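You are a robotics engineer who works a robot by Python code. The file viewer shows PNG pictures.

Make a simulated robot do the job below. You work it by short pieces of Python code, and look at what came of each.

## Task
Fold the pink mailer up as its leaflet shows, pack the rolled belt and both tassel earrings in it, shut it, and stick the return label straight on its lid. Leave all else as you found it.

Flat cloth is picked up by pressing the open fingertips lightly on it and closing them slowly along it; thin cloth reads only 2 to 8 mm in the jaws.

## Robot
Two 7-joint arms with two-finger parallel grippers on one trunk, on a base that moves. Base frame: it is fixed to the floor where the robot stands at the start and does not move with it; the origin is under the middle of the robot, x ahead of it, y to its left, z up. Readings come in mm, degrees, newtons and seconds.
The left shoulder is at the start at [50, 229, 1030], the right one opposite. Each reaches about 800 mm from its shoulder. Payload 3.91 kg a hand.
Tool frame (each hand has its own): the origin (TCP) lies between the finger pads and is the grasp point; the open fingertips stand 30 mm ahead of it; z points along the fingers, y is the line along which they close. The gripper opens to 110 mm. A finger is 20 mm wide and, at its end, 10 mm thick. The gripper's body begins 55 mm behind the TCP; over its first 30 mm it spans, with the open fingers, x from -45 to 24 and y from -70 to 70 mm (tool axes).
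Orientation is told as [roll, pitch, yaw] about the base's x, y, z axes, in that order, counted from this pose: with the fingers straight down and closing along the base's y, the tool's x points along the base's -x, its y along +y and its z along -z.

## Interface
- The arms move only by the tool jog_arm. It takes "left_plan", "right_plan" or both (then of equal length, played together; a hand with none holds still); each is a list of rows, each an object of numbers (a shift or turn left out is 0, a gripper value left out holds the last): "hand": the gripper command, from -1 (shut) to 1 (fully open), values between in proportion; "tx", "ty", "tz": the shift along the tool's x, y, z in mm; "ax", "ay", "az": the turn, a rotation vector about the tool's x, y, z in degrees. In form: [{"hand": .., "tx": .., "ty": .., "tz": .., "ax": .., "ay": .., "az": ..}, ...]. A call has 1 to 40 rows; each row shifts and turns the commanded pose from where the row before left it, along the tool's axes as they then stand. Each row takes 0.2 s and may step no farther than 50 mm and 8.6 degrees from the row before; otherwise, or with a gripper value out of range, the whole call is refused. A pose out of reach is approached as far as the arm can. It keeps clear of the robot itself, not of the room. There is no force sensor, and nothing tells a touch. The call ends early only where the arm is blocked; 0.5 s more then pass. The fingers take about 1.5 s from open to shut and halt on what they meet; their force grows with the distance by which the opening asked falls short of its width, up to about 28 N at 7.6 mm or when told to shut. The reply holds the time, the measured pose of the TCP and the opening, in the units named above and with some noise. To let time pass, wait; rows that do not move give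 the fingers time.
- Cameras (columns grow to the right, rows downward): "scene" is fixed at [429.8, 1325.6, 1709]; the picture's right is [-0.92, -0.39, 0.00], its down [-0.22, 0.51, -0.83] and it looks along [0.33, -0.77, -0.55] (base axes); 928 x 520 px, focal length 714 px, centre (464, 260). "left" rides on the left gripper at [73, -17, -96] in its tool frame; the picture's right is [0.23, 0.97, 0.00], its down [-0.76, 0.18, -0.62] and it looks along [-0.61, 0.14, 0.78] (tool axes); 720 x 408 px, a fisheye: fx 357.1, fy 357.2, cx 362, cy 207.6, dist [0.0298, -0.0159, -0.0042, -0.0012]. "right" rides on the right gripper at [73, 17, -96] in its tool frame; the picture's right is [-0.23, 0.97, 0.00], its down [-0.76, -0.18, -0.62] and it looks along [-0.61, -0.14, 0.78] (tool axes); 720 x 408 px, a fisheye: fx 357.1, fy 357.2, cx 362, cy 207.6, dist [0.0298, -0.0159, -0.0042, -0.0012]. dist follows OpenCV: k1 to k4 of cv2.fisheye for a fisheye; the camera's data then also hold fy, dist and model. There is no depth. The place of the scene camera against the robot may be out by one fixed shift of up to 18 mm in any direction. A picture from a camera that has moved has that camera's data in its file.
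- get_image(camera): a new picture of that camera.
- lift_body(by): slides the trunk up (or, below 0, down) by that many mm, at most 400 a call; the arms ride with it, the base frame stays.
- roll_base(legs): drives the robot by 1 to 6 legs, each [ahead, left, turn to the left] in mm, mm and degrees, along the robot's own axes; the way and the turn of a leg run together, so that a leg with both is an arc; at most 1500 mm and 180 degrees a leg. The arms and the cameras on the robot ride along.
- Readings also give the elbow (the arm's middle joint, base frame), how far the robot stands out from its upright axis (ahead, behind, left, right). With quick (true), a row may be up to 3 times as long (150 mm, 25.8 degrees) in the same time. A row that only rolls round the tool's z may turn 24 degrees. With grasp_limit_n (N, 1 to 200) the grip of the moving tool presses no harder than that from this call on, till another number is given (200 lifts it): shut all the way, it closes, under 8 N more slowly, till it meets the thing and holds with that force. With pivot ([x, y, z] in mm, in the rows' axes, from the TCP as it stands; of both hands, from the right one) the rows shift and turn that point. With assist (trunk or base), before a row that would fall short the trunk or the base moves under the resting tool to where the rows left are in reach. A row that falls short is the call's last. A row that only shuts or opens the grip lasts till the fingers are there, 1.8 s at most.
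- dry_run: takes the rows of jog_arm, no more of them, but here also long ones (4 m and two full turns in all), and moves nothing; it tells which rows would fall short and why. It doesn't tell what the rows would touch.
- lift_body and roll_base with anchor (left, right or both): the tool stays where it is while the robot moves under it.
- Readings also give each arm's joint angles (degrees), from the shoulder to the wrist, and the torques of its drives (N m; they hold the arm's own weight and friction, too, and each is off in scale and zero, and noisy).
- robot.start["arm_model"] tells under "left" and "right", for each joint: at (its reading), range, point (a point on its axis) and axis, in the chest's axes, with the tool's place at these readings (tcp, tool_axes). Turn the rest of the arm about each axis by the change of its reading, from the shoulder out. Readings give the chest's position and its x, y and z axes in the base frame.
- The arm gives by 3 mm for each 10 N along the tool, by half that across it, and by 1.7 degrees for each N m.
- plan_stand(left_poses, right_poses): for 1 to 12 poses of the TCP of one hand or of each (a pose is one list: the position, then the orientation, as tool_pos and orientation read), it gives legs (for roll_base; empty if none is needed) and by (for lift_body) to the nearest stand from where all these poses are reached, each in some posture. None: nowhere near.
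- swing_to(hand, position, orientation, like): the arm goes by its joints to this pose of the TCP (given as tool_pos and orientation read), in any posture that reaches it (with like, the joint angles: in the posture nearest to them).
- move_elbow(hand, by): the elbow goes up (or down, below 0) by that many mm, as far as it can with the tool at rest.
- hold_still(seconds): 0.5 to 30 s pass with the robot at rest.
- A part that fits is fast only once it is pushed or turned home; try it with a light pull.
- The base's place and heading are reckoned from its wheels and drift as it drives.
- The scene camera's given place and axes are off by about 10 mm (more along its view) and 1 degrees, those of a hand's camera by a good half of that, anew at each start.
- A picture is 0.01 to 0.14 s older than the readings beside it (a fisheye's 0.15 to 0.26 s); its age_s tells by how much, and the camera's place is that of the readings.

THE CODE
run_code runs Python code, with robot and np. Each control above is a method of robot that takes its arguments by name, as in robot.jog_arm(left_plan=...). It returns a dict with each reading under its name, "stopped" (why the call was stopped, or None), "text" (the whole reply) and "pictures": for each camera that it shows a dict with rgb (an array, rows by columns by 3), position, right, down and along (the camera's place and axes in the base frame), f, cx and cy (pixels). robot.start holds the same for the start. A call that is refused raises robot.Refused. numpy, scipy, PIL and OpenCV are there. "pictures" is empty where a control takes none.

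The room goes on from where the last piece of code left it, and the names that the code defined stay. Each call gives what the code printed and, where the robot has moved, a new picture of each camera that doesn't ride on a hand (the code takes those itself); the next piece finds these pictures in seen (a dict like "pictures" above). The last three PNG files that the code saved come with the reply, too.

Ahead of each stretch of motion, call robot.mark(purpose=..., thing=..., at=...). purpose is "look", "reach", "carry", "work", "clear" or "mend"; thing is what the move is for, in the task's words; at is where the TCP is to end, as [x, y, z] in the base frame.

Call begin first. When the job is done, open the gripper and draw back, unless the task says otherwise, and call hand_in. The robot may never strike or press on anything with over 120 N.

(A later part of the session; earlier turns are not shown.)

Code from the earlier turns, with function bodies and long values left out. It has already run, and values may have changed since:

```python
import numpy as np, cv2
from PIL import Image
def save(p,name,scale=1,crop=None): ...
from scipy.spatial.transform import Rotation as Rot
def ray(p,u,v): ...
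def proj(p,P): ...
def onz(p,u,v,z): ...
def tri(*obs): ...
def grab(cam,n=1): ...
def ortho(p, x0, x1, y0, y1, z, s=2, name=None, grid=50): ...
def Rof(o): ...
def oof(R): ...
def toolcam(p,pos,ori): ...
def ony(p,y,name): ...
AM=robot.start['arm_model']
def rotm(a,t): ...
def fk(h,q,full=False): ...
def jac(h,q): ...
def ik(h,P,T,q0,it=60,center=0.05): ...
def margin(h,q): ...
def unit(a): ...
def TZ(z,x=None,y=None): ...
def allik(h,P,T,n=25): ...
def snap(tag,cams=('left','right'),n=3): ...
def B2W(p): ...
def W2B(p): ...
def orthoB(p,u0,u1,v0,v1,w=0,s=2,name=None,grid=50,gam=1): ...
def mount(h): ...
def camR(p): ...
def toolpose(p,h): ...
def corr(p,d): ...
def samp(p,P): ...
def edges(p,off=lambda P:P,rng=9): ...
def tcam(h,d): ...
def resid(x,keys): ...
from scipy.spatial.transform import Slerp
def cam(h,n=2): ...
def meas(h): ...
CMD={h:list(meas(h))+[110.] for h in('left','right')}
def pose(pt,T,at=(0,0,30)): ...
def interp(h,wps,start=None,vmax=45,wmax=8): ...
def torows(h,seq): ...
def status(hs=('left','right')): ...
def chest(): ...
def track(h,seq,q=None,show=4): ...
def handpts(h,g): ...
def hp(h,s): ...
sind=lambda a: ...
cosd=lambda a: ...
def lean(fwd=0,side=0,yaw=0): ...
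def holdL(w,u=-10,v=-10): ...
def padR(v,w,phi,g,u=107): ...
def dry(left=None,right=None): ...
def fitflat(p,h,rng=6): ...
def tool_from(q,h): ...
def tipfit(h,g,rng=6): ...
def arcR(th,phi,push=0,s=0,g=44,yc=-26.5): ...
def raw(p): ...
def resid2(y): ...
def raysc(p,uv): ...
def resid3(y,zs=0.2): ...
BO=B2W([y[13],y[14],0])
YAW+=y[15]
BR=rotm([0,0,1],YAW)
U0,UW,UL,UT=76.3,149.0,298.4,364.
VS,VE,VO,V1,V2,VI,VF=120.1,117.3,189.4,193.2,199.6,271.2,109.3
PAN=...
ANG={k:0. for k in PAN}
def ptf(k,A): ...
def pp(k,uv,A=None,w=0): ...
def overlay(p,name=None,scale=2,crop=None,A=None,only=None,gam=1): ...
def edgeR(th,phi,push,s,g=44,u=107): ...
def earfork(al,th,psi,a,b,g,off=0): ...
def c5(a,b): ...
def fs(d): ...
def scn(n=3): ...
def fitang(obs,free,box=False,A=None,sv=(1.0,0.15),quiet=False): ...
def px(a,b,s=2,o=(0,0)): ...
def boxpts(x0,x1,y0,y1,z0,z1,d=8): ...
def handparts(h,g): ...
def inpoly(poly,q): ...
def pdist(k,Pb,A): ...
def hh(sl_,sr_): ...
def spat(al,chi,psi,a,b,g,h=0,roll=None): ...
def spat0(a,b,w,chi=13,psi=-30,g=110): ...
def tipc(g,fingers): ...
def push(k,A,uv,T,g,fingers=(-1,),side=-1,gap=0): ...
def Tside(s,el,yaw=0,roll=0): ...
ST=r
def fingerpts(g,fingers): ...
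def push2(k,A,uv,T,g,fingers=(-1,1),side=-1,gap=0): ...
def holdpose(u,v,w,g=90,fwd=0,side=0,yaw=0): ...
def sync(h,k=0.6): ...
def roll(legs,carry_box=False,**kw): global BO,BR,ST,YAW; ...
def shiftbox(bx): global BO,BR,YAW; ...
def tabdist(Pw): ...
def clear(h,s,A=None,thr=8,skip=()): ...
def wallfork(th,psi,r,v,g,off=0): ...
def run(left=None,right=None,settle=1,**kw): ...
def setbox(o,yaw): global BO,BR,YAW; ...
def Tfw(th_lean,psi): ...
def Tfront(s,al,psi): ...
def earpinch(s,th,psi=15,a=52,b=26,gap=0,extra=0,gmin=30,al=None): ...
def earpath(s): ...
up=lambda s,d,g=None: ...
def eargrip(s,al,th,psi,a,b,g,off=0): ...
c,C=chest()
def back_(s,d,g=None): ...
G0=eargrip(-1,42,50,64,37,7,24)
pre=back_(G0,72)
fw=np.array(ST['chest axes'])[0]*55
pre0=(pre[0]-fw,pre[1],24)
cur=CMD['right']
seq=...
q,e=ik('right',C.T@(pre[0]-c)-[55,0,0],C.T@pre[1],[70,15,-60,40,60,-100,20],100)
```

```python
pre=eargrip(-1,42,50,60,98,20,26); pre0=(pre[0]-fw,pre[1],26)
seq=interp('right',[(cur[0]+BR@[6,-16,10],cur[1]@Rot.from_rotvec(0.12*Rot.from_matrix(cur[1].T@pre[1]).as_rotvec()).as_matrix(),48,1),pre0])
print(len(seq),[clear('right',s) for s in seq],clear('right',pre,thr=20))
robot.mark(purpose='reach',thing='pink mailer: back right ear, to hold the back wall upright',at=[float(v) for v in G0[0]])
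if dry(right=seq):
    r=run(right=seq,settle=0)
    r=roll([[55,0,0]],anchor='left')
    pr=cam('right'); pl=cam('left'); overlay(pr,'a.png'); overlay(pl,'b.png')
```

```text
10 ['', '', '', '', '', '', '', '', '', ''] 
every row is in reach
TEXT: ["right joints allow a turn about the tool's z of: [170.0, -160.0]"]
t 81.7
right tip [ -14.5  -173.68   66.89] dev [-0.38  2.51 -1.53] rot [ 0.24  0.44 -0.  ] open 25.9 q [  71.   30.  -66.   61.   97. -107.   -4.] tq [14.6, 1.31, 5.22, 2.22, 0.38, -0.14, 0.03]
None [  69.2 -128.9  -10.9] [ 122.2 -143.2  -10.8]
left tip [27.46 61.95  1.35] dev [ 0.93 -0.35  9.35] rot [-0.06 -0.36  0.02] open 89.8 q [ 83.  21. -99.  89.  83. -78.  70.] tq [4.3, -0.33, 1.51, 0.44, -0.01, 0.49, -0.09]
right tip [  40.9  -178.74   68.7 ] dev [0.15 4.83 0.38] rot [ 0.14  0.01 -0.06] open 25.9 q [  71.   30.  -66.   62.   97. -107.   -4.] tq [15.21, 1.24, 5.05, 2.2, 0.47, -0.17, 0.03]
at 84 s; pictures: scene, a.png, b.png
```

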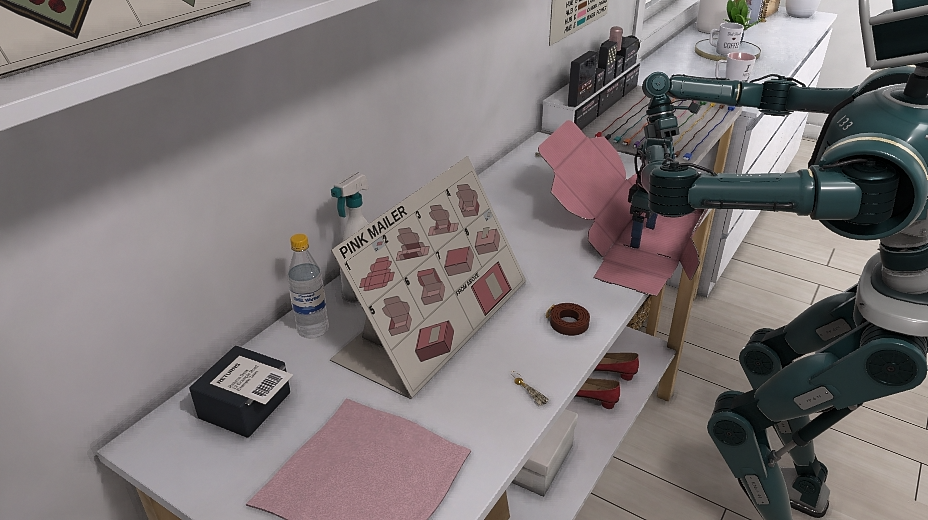

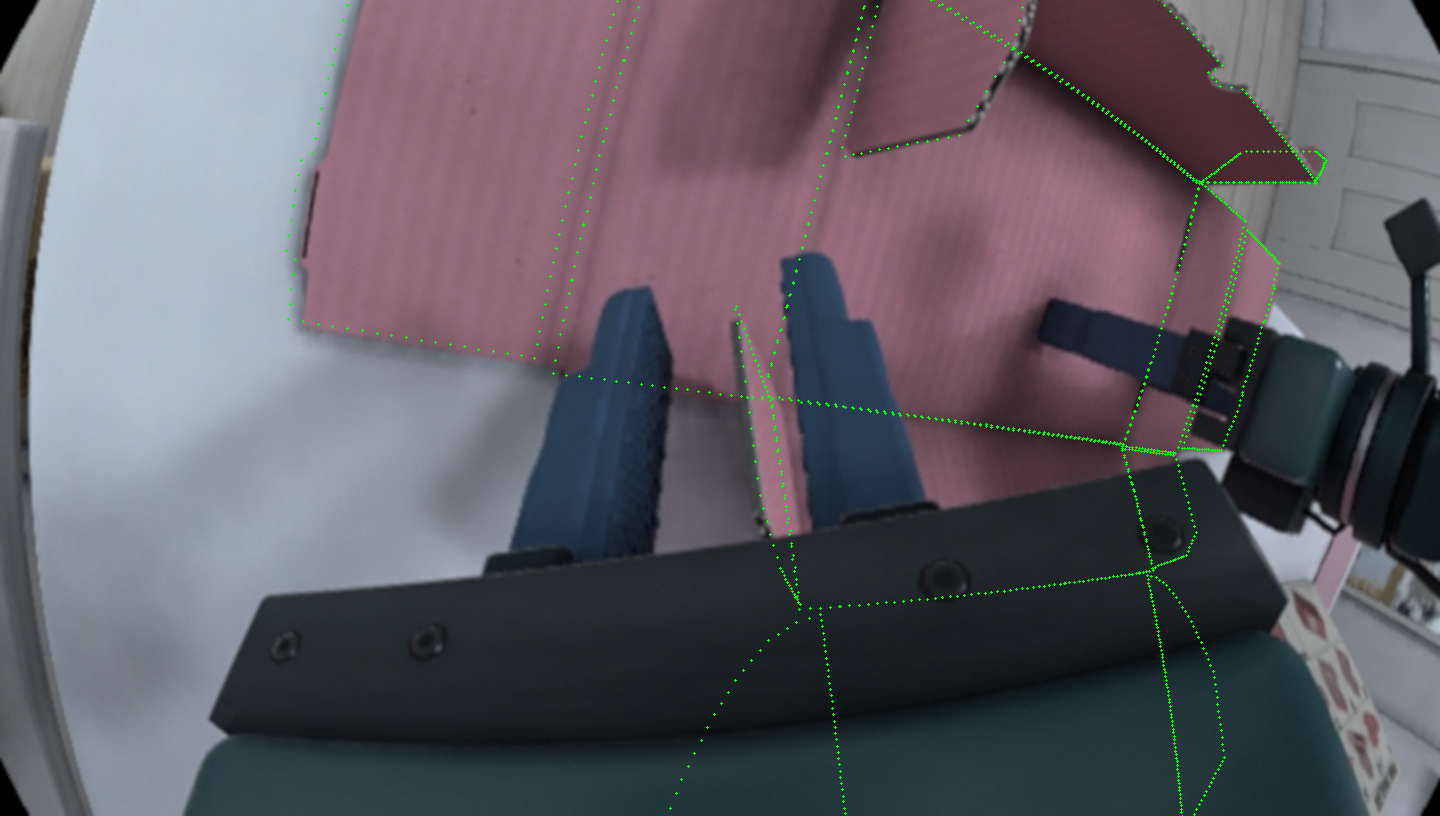

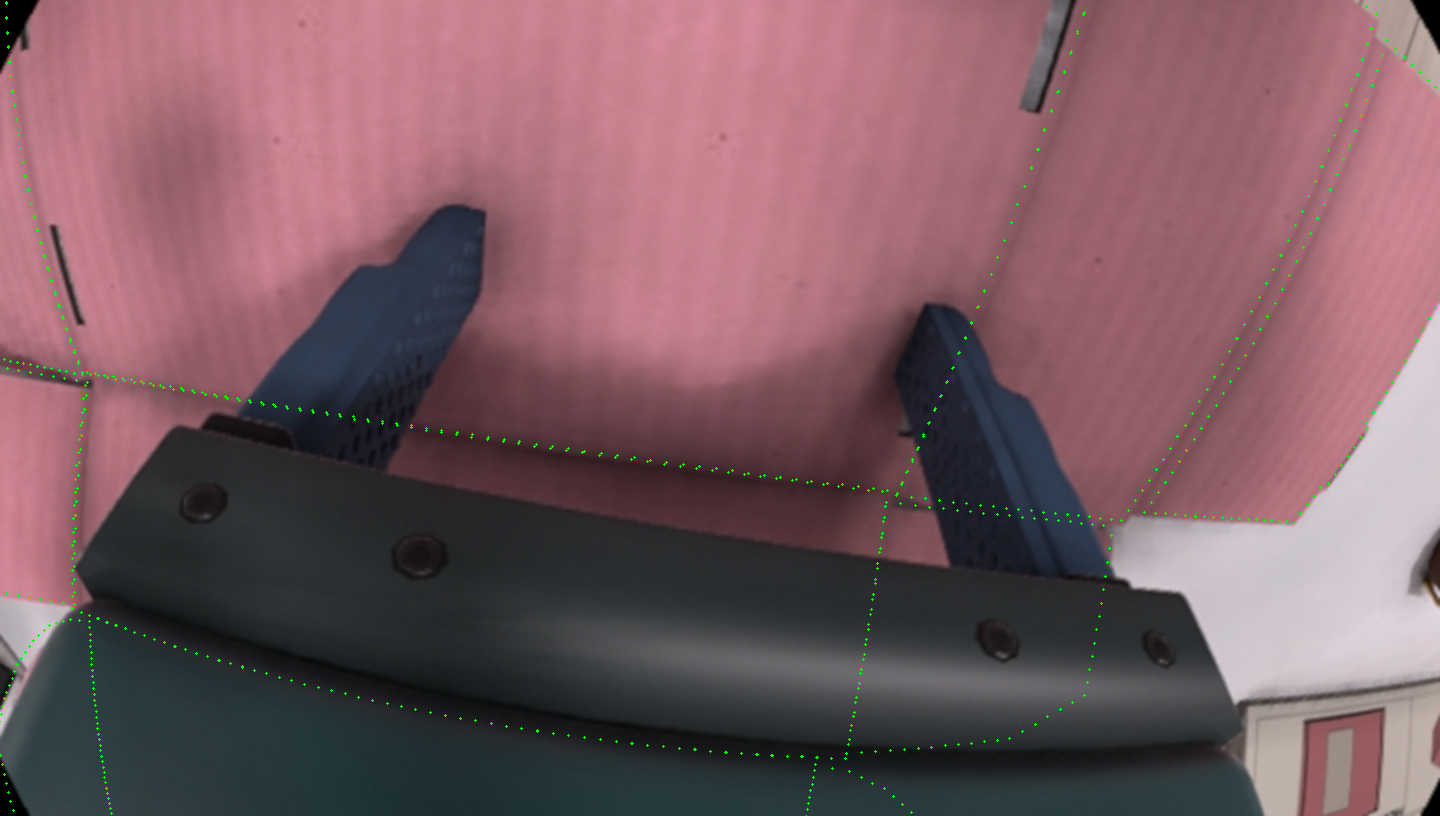

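```python
sync('right',1.0)
G0=eargrip(-1,42,50,64,37,3.5,24); G1=(G0[0],G0[1],0)
seq=interp('right',[eargrip(-1,42,50,62,62,10,25)+(2,),G0+(2,),G1+(2,)]); print([clear('right',s) for s in seq])
if dry(right=seq):
    r=run(right=seq,settle=2); pr=cam('right'); overlay(pr,'a.png')
RS=[eargrip(-1,42+45*t,50+38*t,64,37,3.5,0) for t in(0.05,0.16,0.32,0.5,0.68,0.84,0.95,1.0)]
cl=CMD['left']; e0=earpinch(1,-37,psi=32,gap=8,gmin=24); e0u=up(e0,62)
sl=interp('left',[up(cl,45)+(2,),(cl[0]+BR@[-45,45,100],Slerp([0,1],Rot.from_matrix([cl[1],e0[1]]))(0.33).as_matrix(),70),(e0u[0]+BR@[40,10,30],Slerp([0,1],Rot.from_matrix([cl[1],e0[1]]))(0.75).as_matrix(),40),e0u])
print(len(sl),[clear('left',s,{'B':87}) for s in sl]); track('left',sl)
```

```text
['', '', '', '', 'f-/eBR 5, f+/eBR 5', 'f-/eBR -1, f+/eBR -1']
every row is in reach
TEXT: ["right joints allow a turn about the tool's z of: [180.0, -160.0]"]
t 86.0
right tip [  61.77 -138.15   22.96] dev [1.93 2.79 0.26] rot [0.37 0.17 0.08] open 2.4 q [  71.   18.  -69.   44.   93. -106.  -10.] tq [15.4, 1.22, 3.19, 0.94, -0.26, -0.33, 0.06]
14 ['body/lid 6', 'body/lid 7', '', '', '', '', '', '', '', '', '', '', '', '']
0 [ 74.  22. -85.  90.  75. -89.  68.] err 0.0 marg 26
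4 [ 79.  35. -83. 111.  76. -87.  55.] err 0.0 marg 28
8 [ 71.  54. -75. 135.  72. -80.  30.] err 0.0 marg 9
10 [ 61.  65. -66. 144.  73. -73.  12.] err 9.9 marg 0
11 [ 54.  67. -63. 144.  70. -70.   4.] err 29.6 marg 0
12 [ 47.  68. -60. 144.  68. -66.  -5.] err 45.0 marg 0
13 [ 40.  70. -58. 144.  67. -62. -14.] err 55.4 marg 0
at 86 s; pictures: scene, a.png
```

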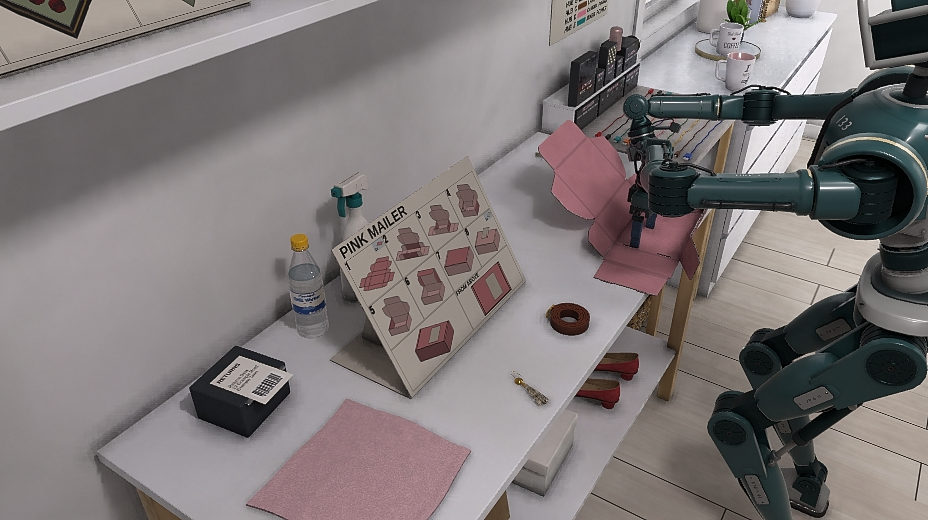

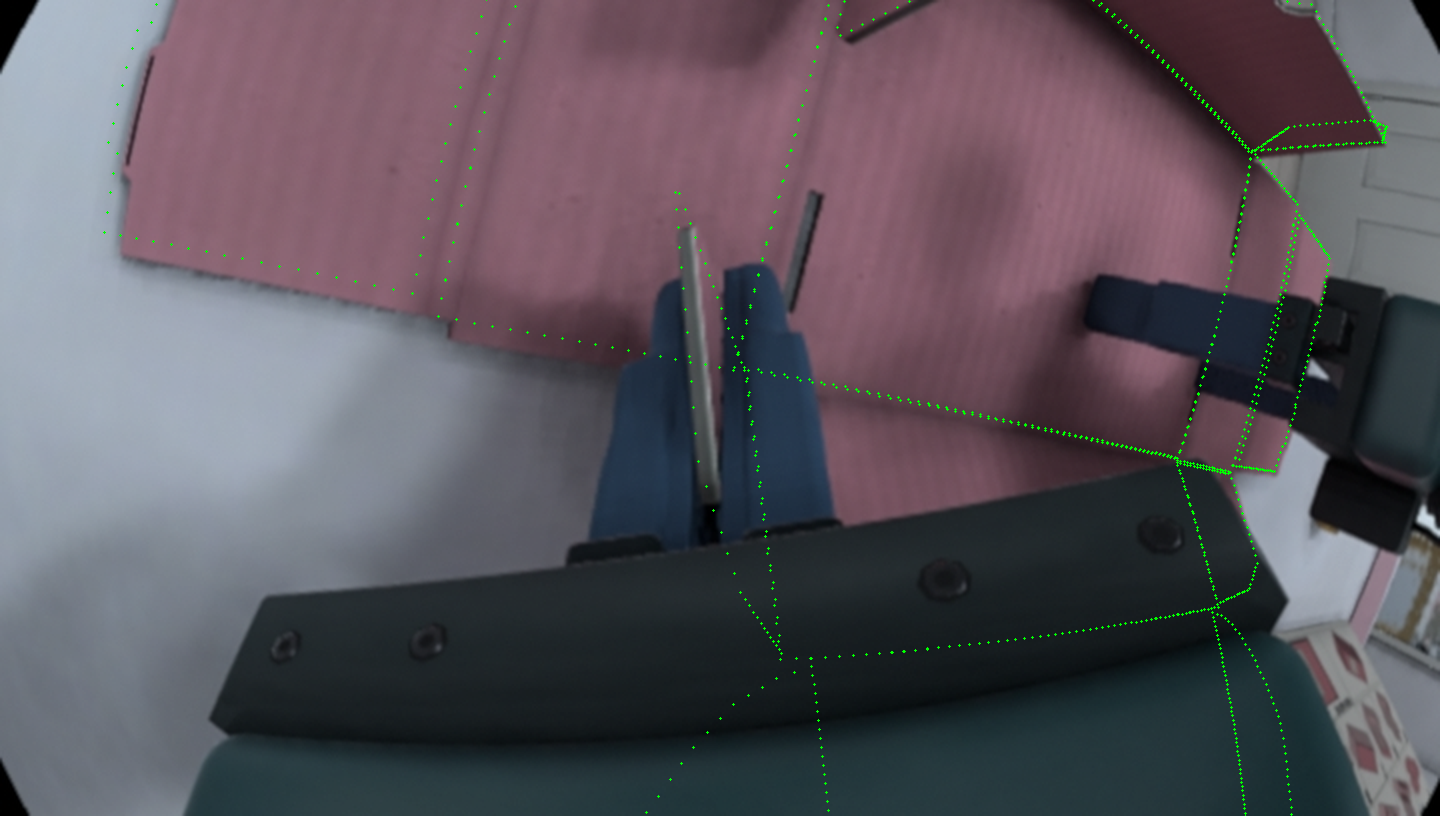

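```python
import inspect
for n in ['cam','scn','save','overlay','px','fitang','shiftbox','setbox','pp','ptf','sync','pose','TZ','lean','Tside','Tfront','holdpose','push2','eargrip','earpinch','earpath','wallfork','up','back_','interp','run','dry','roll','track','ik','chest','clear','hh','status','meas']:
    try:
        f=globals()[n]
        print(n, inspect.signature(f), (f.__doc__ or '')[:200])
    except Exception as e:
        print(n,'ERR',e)
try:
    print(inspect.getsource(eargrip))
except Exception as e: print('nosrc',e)
print(PAN)
print(ANG,BO,YAW)
pl=cam('left');pr=cam('right');ps=scn()
save(pl,'l.png',2);save(pr,'r.png',2);save(ps,'s.png',2)
```

```text
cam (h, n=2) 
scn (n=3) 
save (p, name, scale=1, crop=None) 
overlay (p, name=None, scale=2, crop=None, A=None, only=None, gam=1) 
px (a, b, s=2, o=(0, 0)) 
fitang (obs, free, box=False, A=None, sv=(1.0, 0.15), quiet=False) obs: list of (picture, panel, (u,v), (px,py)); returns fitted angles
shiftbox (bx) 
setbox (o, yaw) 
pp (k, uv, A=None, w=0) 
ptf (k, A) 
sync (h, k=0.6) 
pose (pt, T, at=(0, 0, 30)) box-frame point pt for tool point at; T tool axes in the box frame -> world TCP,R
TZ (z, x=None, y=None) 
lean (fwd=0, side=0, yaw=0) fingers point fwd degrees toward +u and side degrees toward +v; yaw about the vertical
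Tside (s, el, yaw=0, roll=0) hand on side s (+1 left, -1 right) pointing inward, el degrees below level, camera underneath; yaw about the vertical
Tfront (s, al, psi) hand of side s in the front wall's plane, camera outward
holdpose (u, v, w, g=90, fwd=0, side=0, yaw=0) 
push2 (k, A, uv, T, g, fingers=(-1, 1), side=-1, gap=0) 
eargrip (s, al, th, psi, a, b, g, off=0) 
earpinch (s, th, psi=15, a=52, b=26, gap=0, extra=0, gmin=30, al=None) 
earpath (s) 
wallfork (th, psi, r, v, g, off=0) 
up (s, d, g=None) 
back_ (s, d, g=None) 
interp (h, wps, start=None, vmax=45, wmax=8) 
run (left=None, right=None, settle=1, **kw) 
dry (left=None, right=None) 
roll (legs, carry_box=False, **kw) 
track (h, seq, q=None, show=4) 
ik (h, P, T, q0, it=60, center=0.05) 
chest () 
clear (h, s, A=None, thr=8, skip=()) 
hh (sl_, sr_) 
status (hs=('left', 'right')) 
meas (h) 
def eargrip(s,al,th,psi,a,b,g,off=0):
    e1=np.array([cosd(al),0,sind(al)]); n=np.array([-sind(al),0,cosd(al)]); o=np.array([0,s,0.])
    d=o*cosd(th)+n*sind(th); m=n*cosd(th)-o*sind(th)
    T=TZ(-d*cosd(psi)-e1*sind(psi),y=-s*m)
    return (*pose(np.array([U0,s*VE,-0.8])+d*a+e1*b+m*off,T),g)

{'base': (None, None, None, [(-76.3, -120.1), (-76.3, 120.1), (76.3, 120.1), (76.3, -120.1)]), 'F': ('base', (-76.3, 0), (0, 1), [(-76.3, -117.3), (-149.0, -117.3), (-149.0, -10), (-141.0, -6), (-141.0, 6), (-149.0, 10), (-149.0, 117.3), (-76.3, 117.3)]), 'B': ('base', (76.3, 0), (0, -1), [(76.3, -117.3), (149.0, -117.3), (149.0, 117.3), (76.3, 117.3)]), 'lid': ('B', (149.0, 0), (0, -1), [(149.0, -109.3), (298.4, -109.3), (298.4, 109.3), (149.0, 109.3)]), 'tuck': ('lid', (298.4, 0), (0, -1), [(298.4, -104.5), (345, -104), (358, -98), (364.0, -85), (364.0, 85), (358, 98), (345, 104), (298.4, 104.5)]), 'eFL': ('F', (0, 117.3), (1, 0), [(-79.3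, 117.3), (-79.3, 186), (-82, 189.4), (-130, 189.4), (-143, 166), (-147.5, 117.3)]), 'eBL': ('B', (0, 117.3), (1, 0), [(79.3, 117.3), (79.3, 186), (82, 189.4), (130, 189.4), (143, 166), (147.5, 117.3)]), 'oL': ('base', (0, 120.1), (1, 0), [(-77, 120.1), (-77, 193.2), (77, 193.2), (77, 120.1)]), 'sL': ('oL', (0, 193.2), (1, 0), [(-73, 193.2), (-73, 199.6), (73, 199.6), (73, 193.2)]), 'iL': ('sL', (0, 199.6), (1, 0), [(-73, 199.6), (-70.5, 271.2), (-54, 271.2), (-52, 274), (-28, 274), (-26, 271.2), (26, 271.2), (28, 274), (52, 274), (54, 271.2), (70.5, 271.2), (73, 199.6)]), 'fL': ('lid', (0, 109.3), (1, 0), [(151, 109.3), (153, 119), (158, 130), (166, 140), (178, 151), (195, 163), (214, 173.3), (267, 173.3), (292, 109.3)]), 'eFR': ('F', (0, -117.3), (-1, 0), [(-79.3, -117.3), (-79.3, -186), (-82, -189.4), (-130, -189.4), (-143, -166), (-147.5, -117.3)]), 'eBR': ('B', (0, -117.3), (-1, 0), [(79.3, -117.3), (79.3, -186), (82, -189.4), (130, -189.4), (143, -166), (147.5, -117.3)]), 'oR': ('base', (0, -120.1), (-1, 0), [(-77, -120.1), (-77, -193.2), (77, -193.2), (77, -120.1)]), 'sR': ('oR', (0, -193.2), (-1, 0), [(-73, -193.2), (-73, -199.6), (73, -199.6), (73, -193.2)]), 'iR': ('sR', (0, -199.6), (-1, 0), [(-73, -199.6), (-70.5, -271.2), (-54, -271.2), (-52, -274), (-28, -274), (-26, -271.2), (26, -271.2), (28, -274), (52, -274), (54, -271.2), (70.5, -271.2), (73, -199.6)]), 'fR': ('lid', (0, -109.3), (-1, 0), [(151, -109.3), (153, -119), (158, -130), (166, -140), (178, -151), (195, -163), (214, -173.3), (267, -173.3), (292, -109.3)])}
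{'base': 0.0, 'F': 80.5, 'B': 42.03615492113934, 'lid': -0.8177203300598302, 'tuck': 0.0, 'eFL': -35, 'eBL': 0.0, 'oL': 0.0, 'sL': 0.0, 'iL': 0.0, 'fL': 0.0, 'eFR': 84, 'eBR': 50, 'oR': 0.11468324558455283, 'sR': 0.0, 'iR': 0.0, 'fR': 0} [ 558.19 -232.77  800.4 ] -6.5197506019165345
at 86 s; pictures: l.png, r.png, s.png
```

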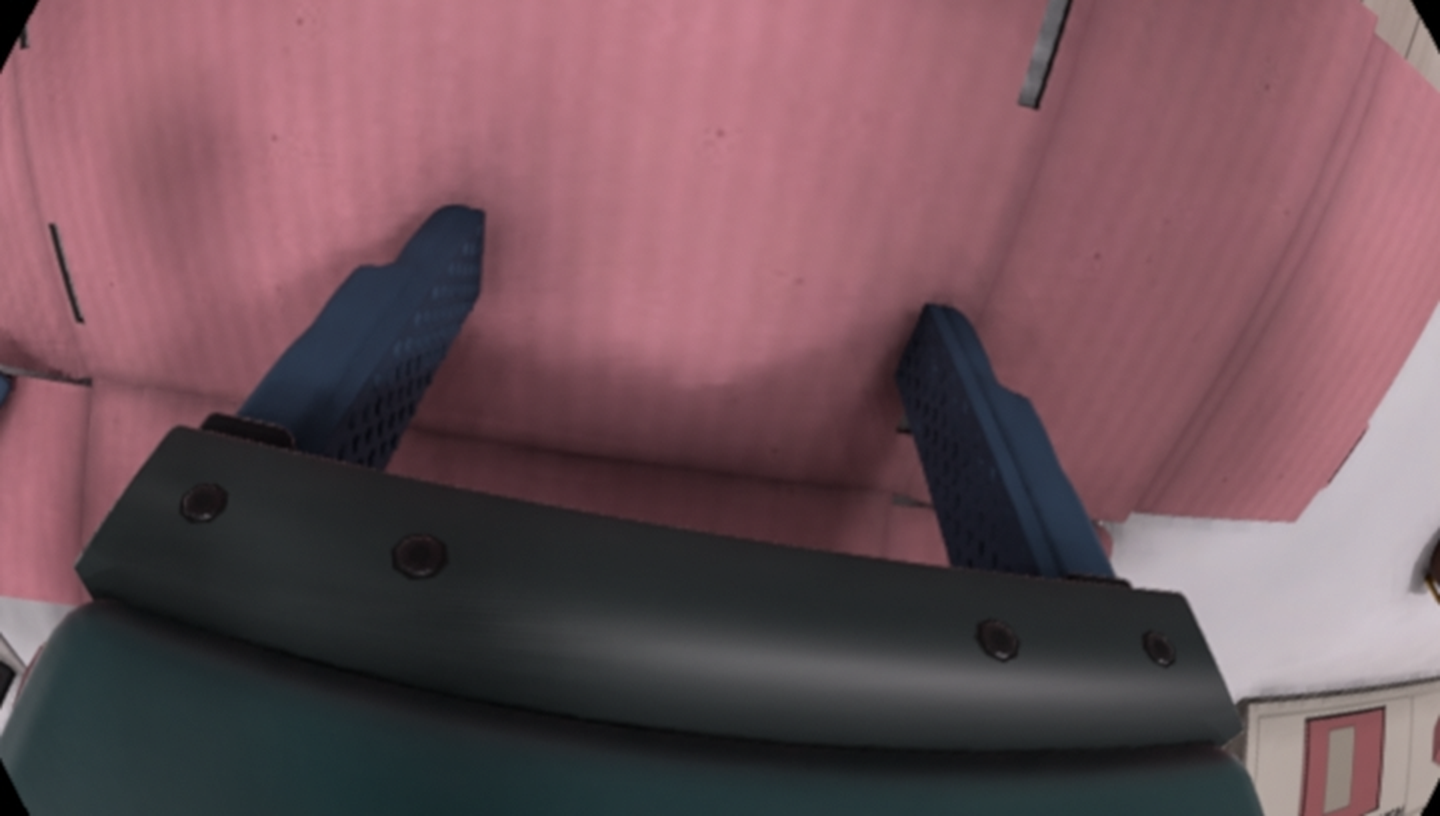

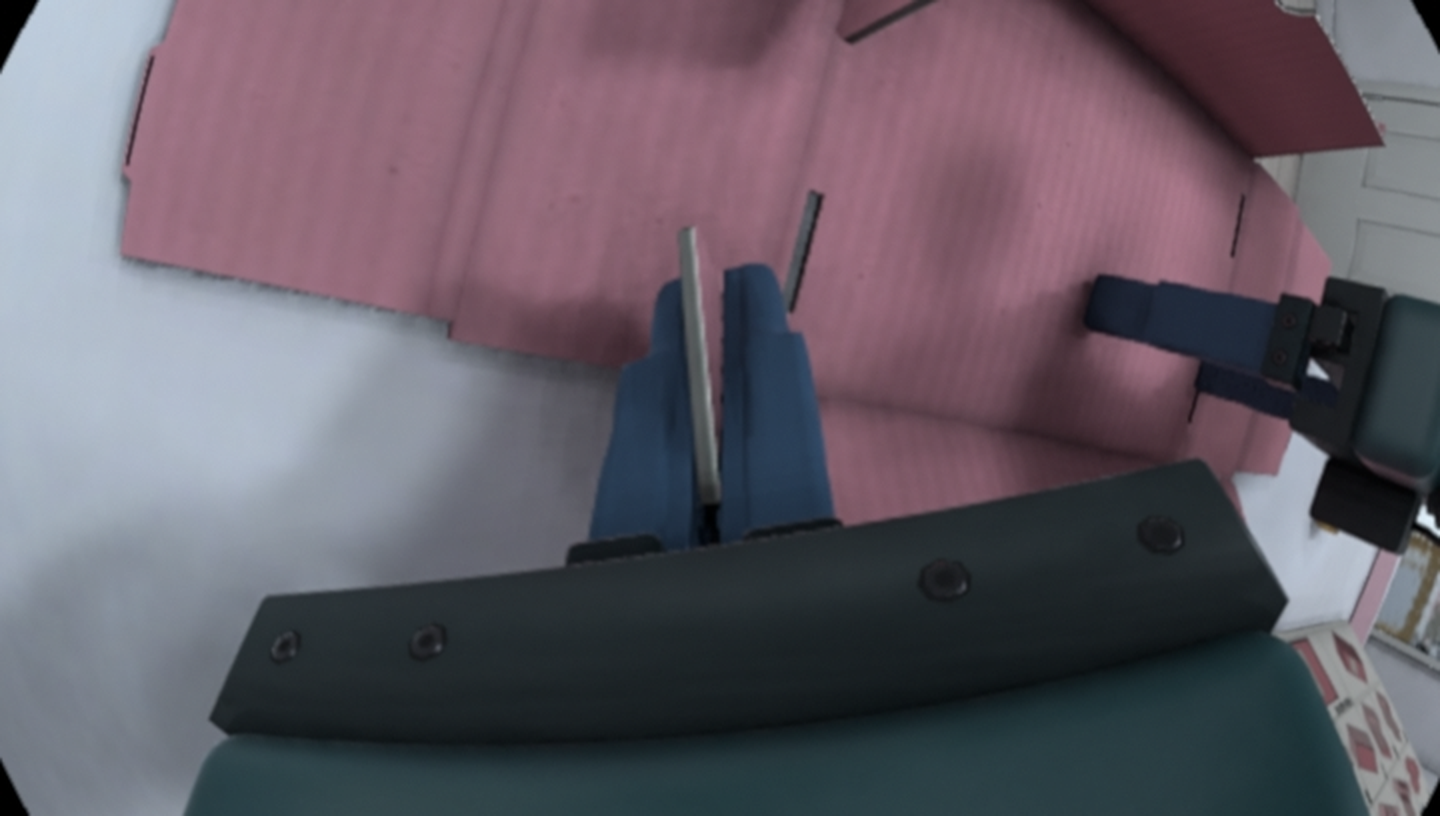

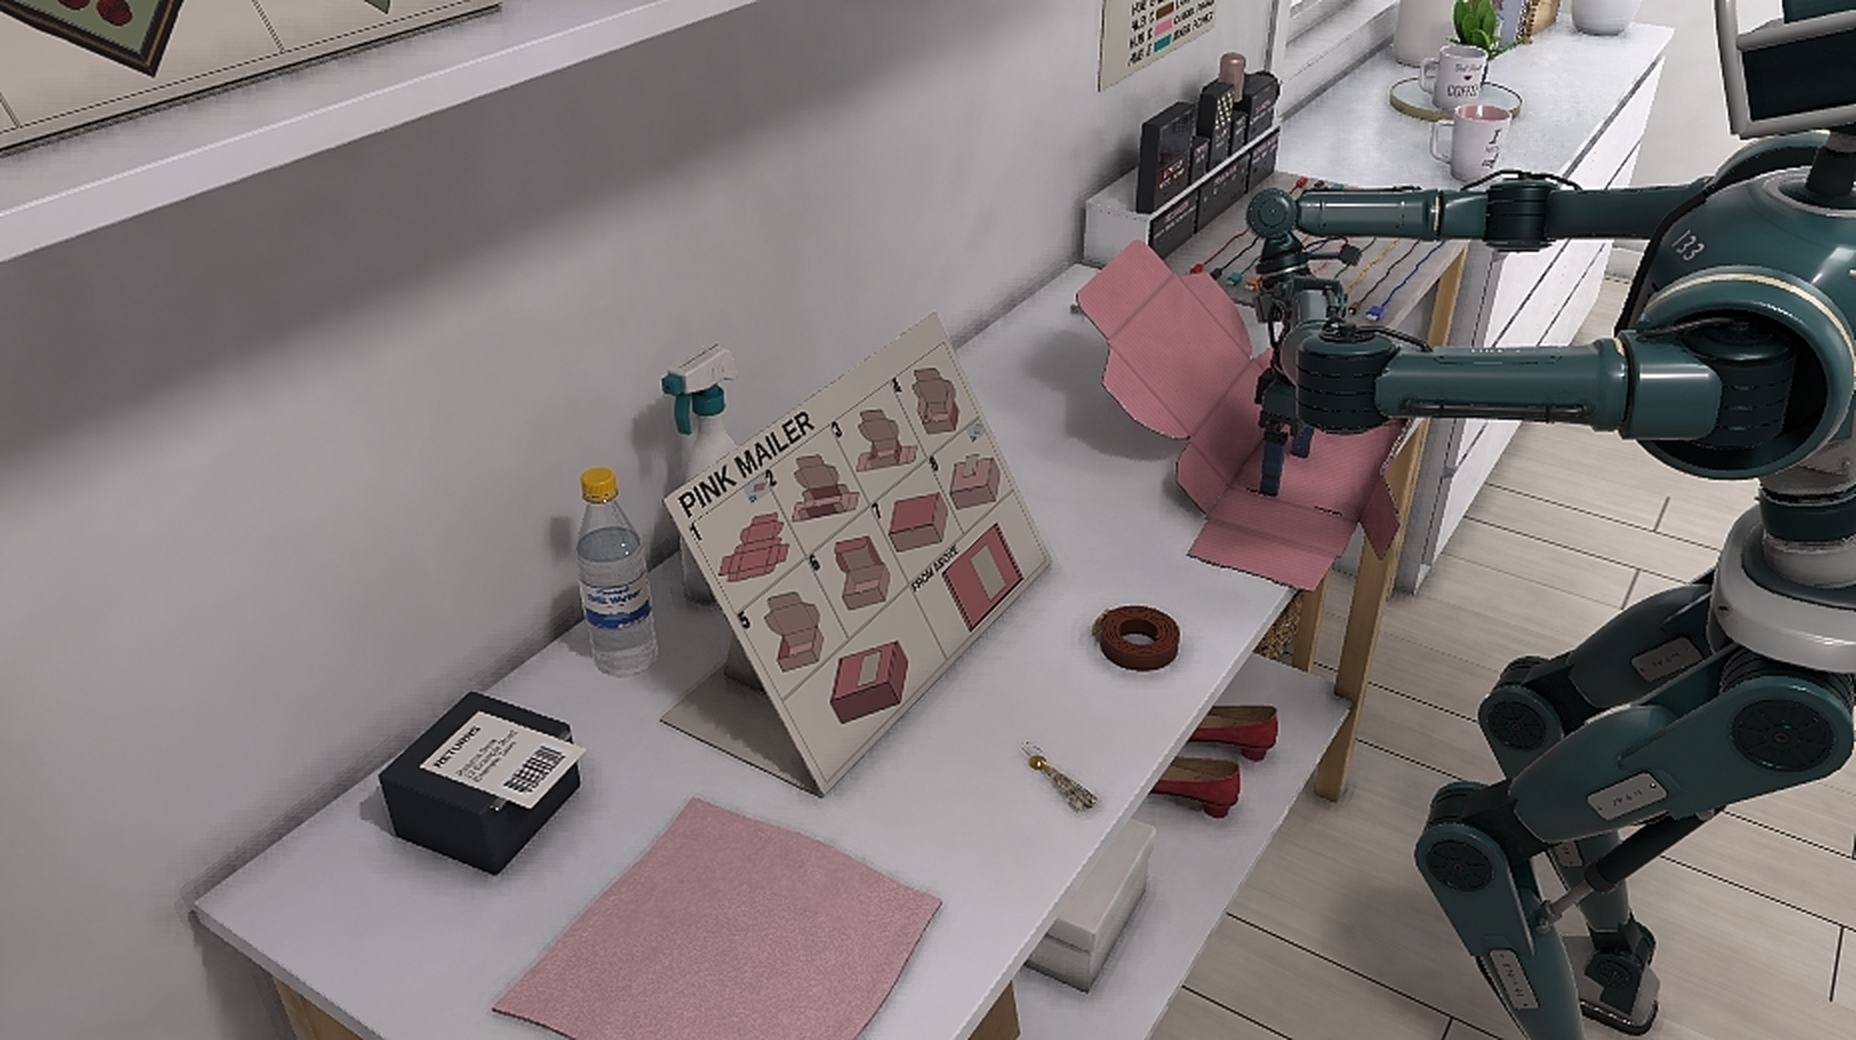

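```python
print(len(RS)); 
for s in RS: print(W2B(s[0]+s[1]@[0,0,30]), (BR.T@s[1])[:,2], s[2:])
status()
print(ST.keys())
```

```text
8
[  58.49 -140.13   22.5 ] [-0.4   0.27 -0.87] (0,)
[  55.34 -137.95   21.91] [-0.31  0.24 -0.92] (0,)
[  50.99 -134.58   20.22] [-0.17  0.2  -0.96] (0,)
[  46.63 -130.56   17.23] [-0.02  0.16 -0.99] (0,)
[  43.11 -126.35   13.27] [ 0.14  0.11 -0.98] (0,)
[  40.87 -122.5     9.13] [ 0.27  0.06 -0.96] (0,)
[  39.86 -119.82    6.06] [ 0.35  0.03 -0.94] (0,)
[  39.56 -118.59    4.63] [ 0.39  0.02 -0.92] (0,)
left tip [28.51 62.21  1.9 ] dev [ 1.97 -0.11  9.9 ] rot [-0.02 -0.39  0.08] open 89.9 q [ 83.  21. -99.  89.  83. -78.  70.] tq [11.23, 1.17, 5.58, 1.16, 0.27, -0.19, 0.05]
right tip [  61.77 -138.15   22.96] dev [1.93 2.79 0.26] rot [0.37 0.17 0.08] open 2.4 q [  71.   18.  -69.   44.   93. -106.  -10.] tq [15.4, 1.22, 3.19, 0.94, -0.26, -0.33, 0.06]
dict_keys(['stopped', 'text', 'time_s', 'left_tool_pos', 'left_orientation', 'left_gripper_width', 'left_joint angles', 'left_joint torques', 'left_elbow', 'right_tool_pos', 'right_orientation', 'right_gripper_width', 'right_joint angles', 'right_joint torques', 'right_elbow', "right joints allow a turn about the tool's z of", 'trunk travel left (down, up)', 'robot x, y, heading', 'stands out', 'chest position', 'chest axes', 'pictures'])
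at 86 s; pictures: none, as the robot has not moved
```

```python
pl=cam('left',4);pr=cam('right',4)
overlay(pl,'l.png',2);overlay(pr,'r.png',2)
print(AM['left']['range'],AM['right']['range'])
c,C=chest(); print(W2B(c), ST['trunk travel left (down, up)'])
for h in('left','right'): print(h,[W2B(c+C@np.array(p)).round() for p in AM[h]['point'][:2]])
```

```text
[[-66.0, 170.0], [-23.0, 147.0], [-147.0, 147.0], [2.0, 144.0], [-164.0, 164.0], [-115.0, 115.0], [-172.0, 172.0]] [[-66.0, 170.0], [-23.0, 147.0], [-147.0, 147.0], [2.0, 144.0], [-164.0, 164.0], [-115.0, 115.0], [-172.0, 172.0]]
[-442.37   41.61  325.7 ] [-347.0, 156.0]
left [array([-380.,  202.,  326.]), array([-376.,  266.,  326.])]
right [array([-405., -126.,  326.]), array([-409., -190.,  326.])]
at 86 s; pictures: l.png, r.png
```

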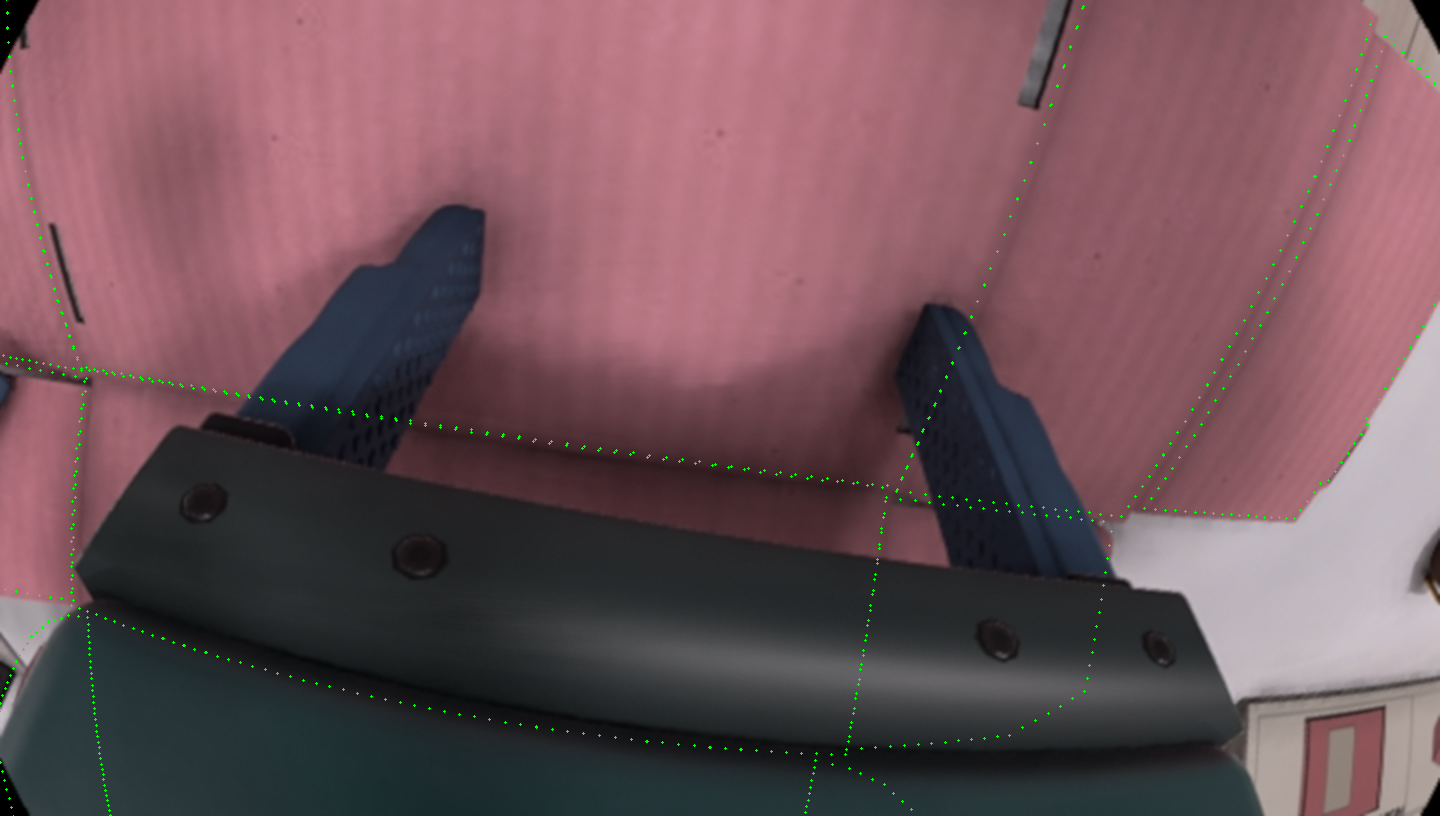

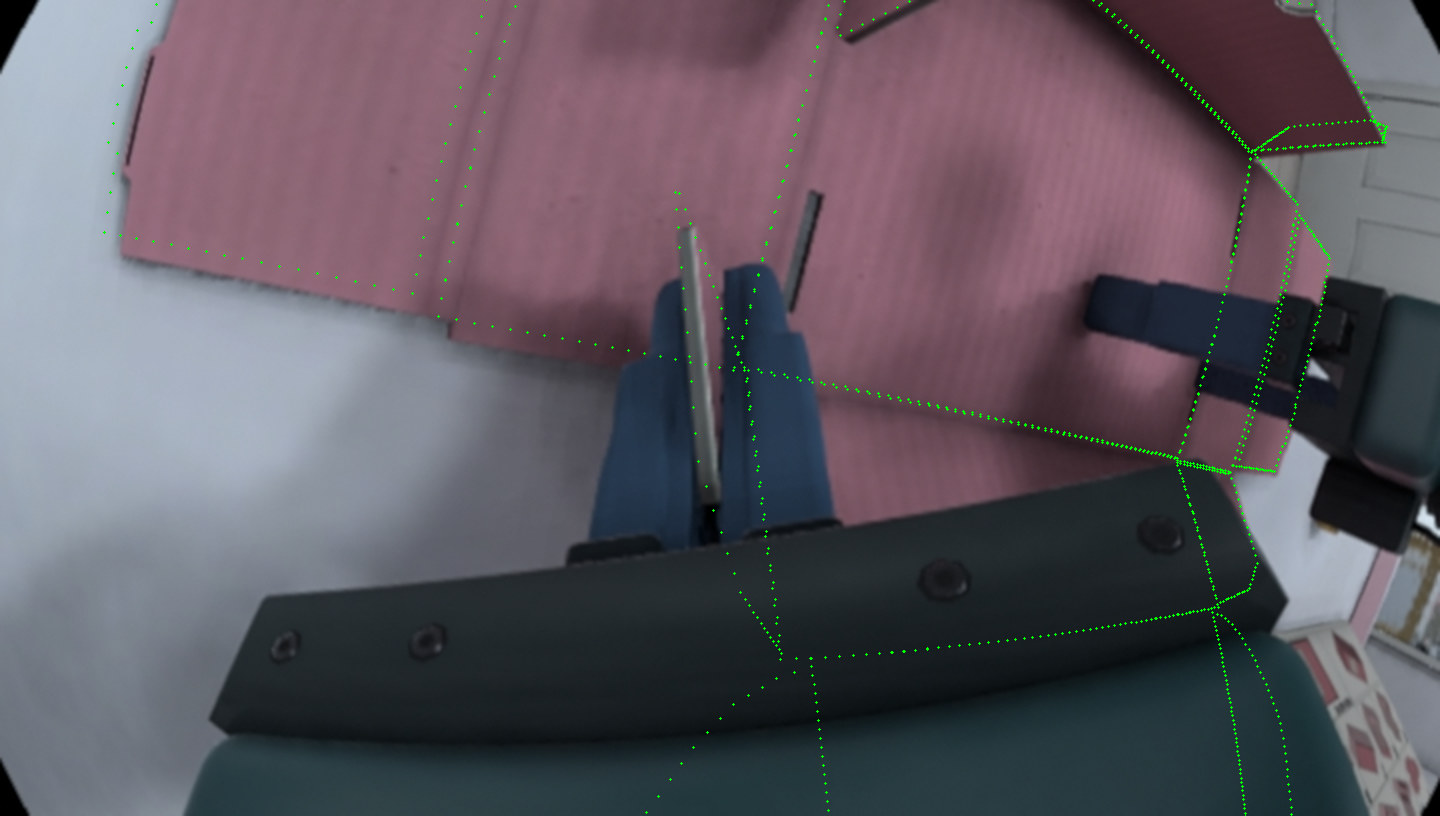

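```python
def sheet(items,name,S=6,half=24,gam=1):
    "items: (pic,(x,y) in full-res px)"
    ims=[]
    for p,(x,y) in items:
        x0,y0=int(round(x))-half,int(round(y))-half
        im=np.array(Image.fromarray(p['rgb']).crop((x0,y0,x0+2*half,y0+2*half)).resize((2*half*S,2*half*S),Image.BICUBIC))
        if gam!=1: im=(255*(im/255.)**gam).astype(np.uint8)
        c=((np.array([x-x0,y-y0])+0.5)*S-0.5).round().astype(int)
        for d in(-1,1):
            cv2.line(im,(int(c[0]+d*6),int(c[1])),(int(c[0]+d*20),int(c[1])),(0,255,0),1); cv2.line(im,(int(c[0]),int(c[1]+d*6)),(int(c[0]),int(c[1]+d*20)),(0,255,0),1)
        cv2.putText(im,str(len(ims)),(4,14),0,0.5,(255,255,0),1); ims.append(im)
    while len(ims)%5: ims.append(ims[0]*0)
    Image.fromarray(np.vstack([np.hstack(ims[i:i+5]) for i in range(0,len(ims),5)])).save(name)
obs=[(pr,'iR',(70.5,-271.2),px(121,256)),(pr,'oR',(77,-193.2),px(448,339)),(pr,'eBR',(81,-189.4,-0.8),px(686,228)),(pr,'eBR',(130,-189.4,-0.8),px(711,503)),
(pr,'base',(24,-113.5),px(816,192)),(pr,'base',(-24,-113.5),px(1,1)),(pr,'F',(-149,117.3),px(1383,145)),(pr,'iL',(70.5,271.2),px(1277,473)),
(pl,'iL',(70.5,271.2),px(1297,521)),(pl,'base',(-24,113.5),px(1029,106)),(pl,'base',(24,-113.5),px(54,225)),(pl,'base',(56,-113.5),px(79,321)),(pl,'oL',(77,193.2),px(1127,520)),(pl,'oL',(-77,193.2),px(1379,19))]
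obs=[o for i,o in enumerate(obs) if i!=5]
a,bx=fitang(obs,['eBR','B','F','oR'],box=True)
sheet([(o[0],o[3]) for o in obs],'sh.png')
```

```text
{'eBR': (50.6, 0.4), 'B': (41.0, 0.4), 'F': (78.8, 1.0), 'oR': (-1.4, 0.7)} box [2.82 2.82 0.38] [0.88 0.84 0.14] 
res [ 0.1  0.5  0.7 -0.3 -0.  -2.5 -0.1  0.5 -0.6 -0.1  0.8 -0.1 -1.   0.3
  0.1 -0.1 -0.1  0.9 -0.5 -1.7  1.5  1.   0.   0.   0.  -0.7]
at 86 s; pictures: sh.png
```

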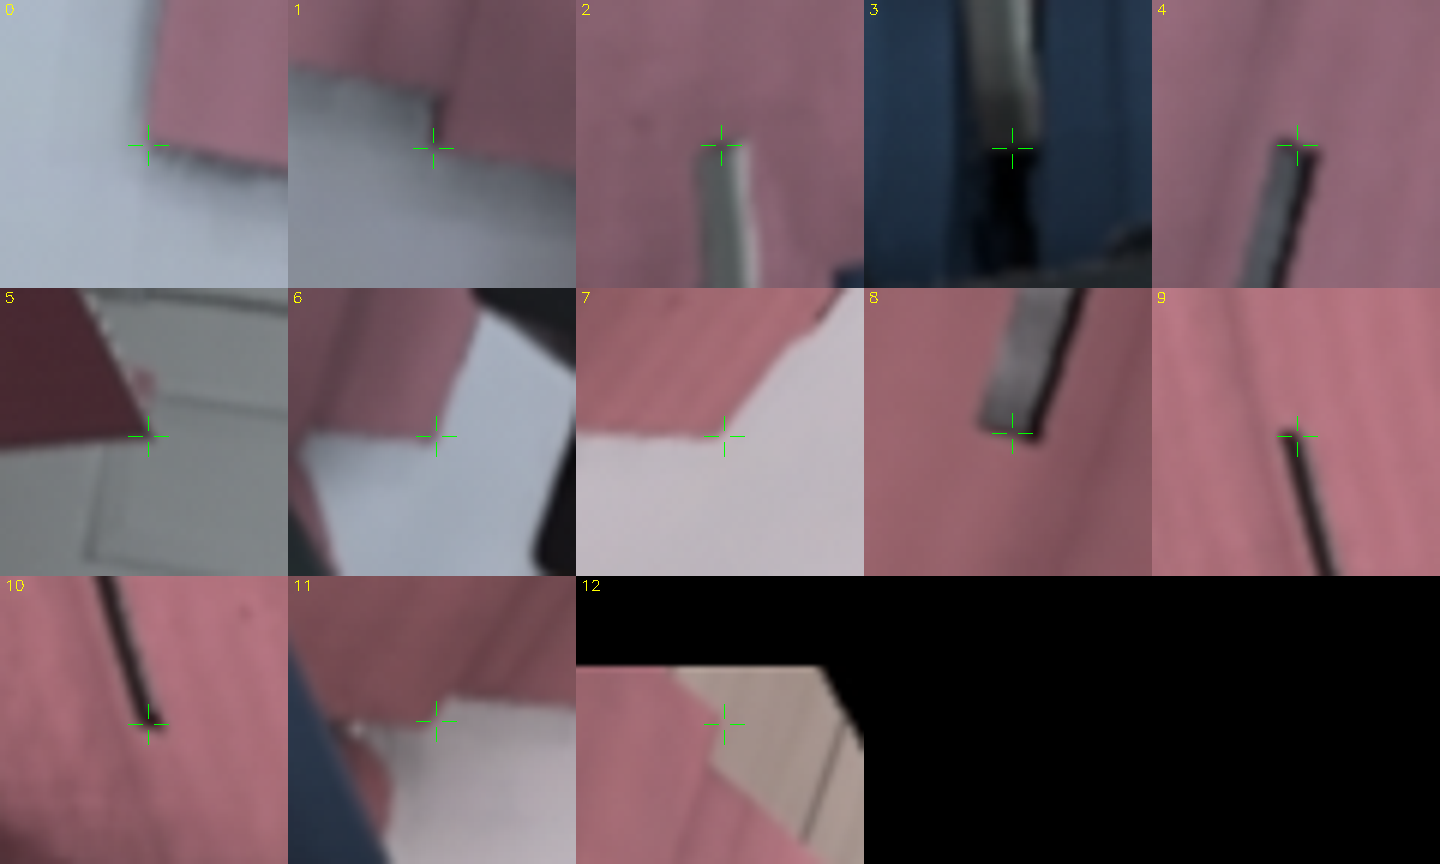

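```python
shiftbox(bx); ANG.update(B=41.0,eBR=50.6,F=79.5,oR=0.0)
def measn(h,n=8):
    L=[meas(h) for i in range(n)]
    return np.mean([l[0] for l in L],0),Rot.from_matrix(np.array([l[1] for l in L])).mean().as_matrix(),np.std([l[0] for l in L],0)
Pm,Rm,sd=measn('right'); print('right',W2B(Pm+Rm@[0,0,30]),sd,(Pm-CMD['right'][0])@BR)
Pl,Rl,sd=measn('left'); print('left',W2B(Pl+Rl@[0,0,30]),sd,(Pl-CMD['left'][0])@BR)
def relto(k,P,R,A=None):
    Rk,tk=ptf(k,ANG if A is None else {**ANG,**A}); return Rk.T@(W2B(P)-tk),Rk.T@BR.T@R
def fromrel(k,rel,A,g):
    Rk,tk=ptf(k,{**ANG,**A}); return (B2W(Rk@rel[0]+tk),BR@Rk@rel[1],g)
REL=relto('eBR',Pm,Rm); print('tip in ear frame',REL[0]+REL[1]@[0,0,30],REL[1].round(3))
for al,th in[(41,50.6),(55,62),(70,75),(80,83),(84,86),(86,88),(87,88)]:
    s=fromrel('eBR',REL,dict(B=al,eBR=th),0); C=W2B(s[0]+tipc(2.4,(-1,1))@s[1].T)
    print(al,th,W2B(s[0]+s[1]@[0,0,30]),'low',C[:,2].min().round(1),clear('right',s,dict(B=al,eBR=th),skip=('eBR',)),'| left',clear('left',(Pl,Rl,90),dict(B=al,eBR=th),thr=25,skip=('base','oL')))
```

```text
box [ 561.31 -230.29  800.4 ] -6.14
right [  58.01 -141.36   22.96] [0. 0. 0.] [1.94 2.77 0.26]
left [26.09 59.21  1.9 ] [0. 0. 0.] [ 1.97 -0.12  9.9 ]
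tip in ear frame [  78.08 -155.7    -0.4 ] [[-0.45 -0.   -0.89]
 [-0.89 -0.01  0.45]
 [-0.01  1.    0.  ]]
41 50.6 [  58.01 -141.36   22.96] low 17.1  | left f-/table 4, f+/table 4
55 62 [  49.39 -134.97   20.21] low 17.3  | left f-/table 4, f+/table 4
70 75 [  41.95 -126.85   13.59] low 11.6  | left f-/table 4, f+/table 4
80 83 [  39.02 -121.58    7.58] low 4.5 f-/table 6, f-/base 5, f-/oR 4, f+/table 7, f+/base 5, f+/oR 5 | left f-/table 4, f+/table 4, body/B 25, body/lid 17
84 86 [  38.36 -119.58    4.98] low 1.4 f-/table 3, f-/base 1, f-/oR 1, f+/table 3, f+/base 1, f+/oR 1 | left f-/table 4, f+/table 4, body/B 22, body/lid 10, wrist/lid 23
86 88 [  38.12 -118.24    3.65] low -0.2 f-/table 2, f-/base -0, f-/oR -0, f+/table 2, f+/base -0, f+/oR 1, body/eFR 6, cam/F 6, cam/eFR 8 | left f-/table 4, f+/table 4, body/B 21, body/lid 7, wrist/lid 18, wrist/tuck 24
87 88 [  38.05 -118.24    2.99] low -1.1 f-/table 1, f-/base -1, f-/oR -1, f+/table 1, f+/base -1, f+/oR 1, body/eFR 4, cam/F 4, cam/eFR 6 | left f-/table 4, f+/table 4, body/B 20, body/lid 6, wrist/lid 15, wrist/tuck 20
at 86 s; pictures: none, as the robot has not moved
```

```python
CMD['right'][0]=Pm.copy(); CMD['right'][1]=Rm.copy()
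g0=CMD['right'][2]
keys=[(41,50.6),(44,53),(50,58),(57,64),(64,70),(71,76),(77,81),(82,85),(85,87.3),(86,88)]
RS=[fromrel('eBR',REL,dict(B=al,eBR=th),g0) for al,th in keys[1:]]
seq=interp('right',RS+[up(RS[-1],-3)],wmax=8.5); print(len(seq))
track('right',seq)
if dry(right=seq):
    robot.mark(purpose='work',thing='pink mailer: back wall',at=[float(x) for x in seq[-1][0]])
    run(right=seq,settle=2); ANG.update(B=86,eBR=88); status(['left'])
    pl=cam('left');pr=cam('right'); overlay(pl,'l.png',2);overlay(pr,'r.png',2); overlay(scn(),'s.png',5,(520,90,780,320))
```

```text
13
0 [  69.   20.  -67.   52.   90. -104.   -5.] err 0.0 marg 11
4 [ 68.  32. -72.  82.  81. -89.  21.] err 0.0 marg 26
8 [ 64.  37. -75. 101.  60. -82.  48.] err 0.0 marg 33
12 [ 56.  36. -72. 108.  44. -83.  59.] err 0.0 marg 32
every row is in reach
TEXT: ["right joints allow a turn about the tool's z of: [160.0, -270.0]"]
t 89.1
right tip [  37.66 -122.39    4.23] dev [ 0.12 -4.24  3.82] rot [-0.03  1.19  0.49] open 2.5 q [ 61.  38. -76. 107.  48. -81.  60.] tq [6.16, -1.39, 1.72, 1.09, 0.0, 1.06, 0.3]
left tip [25.7  59.36  1.98] dev [1.55 0.01 9.98] rot [-0.01 -0.45  0.05] open 90.3 q [ 83.  21. -99.  89.  83. -78.  70.] tq [11.34, -0.31, 6.01, 1.31, 0.34, -0.03, 0.1]
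at 89 s; pictures: scene, l.png, r.png, s.png
```

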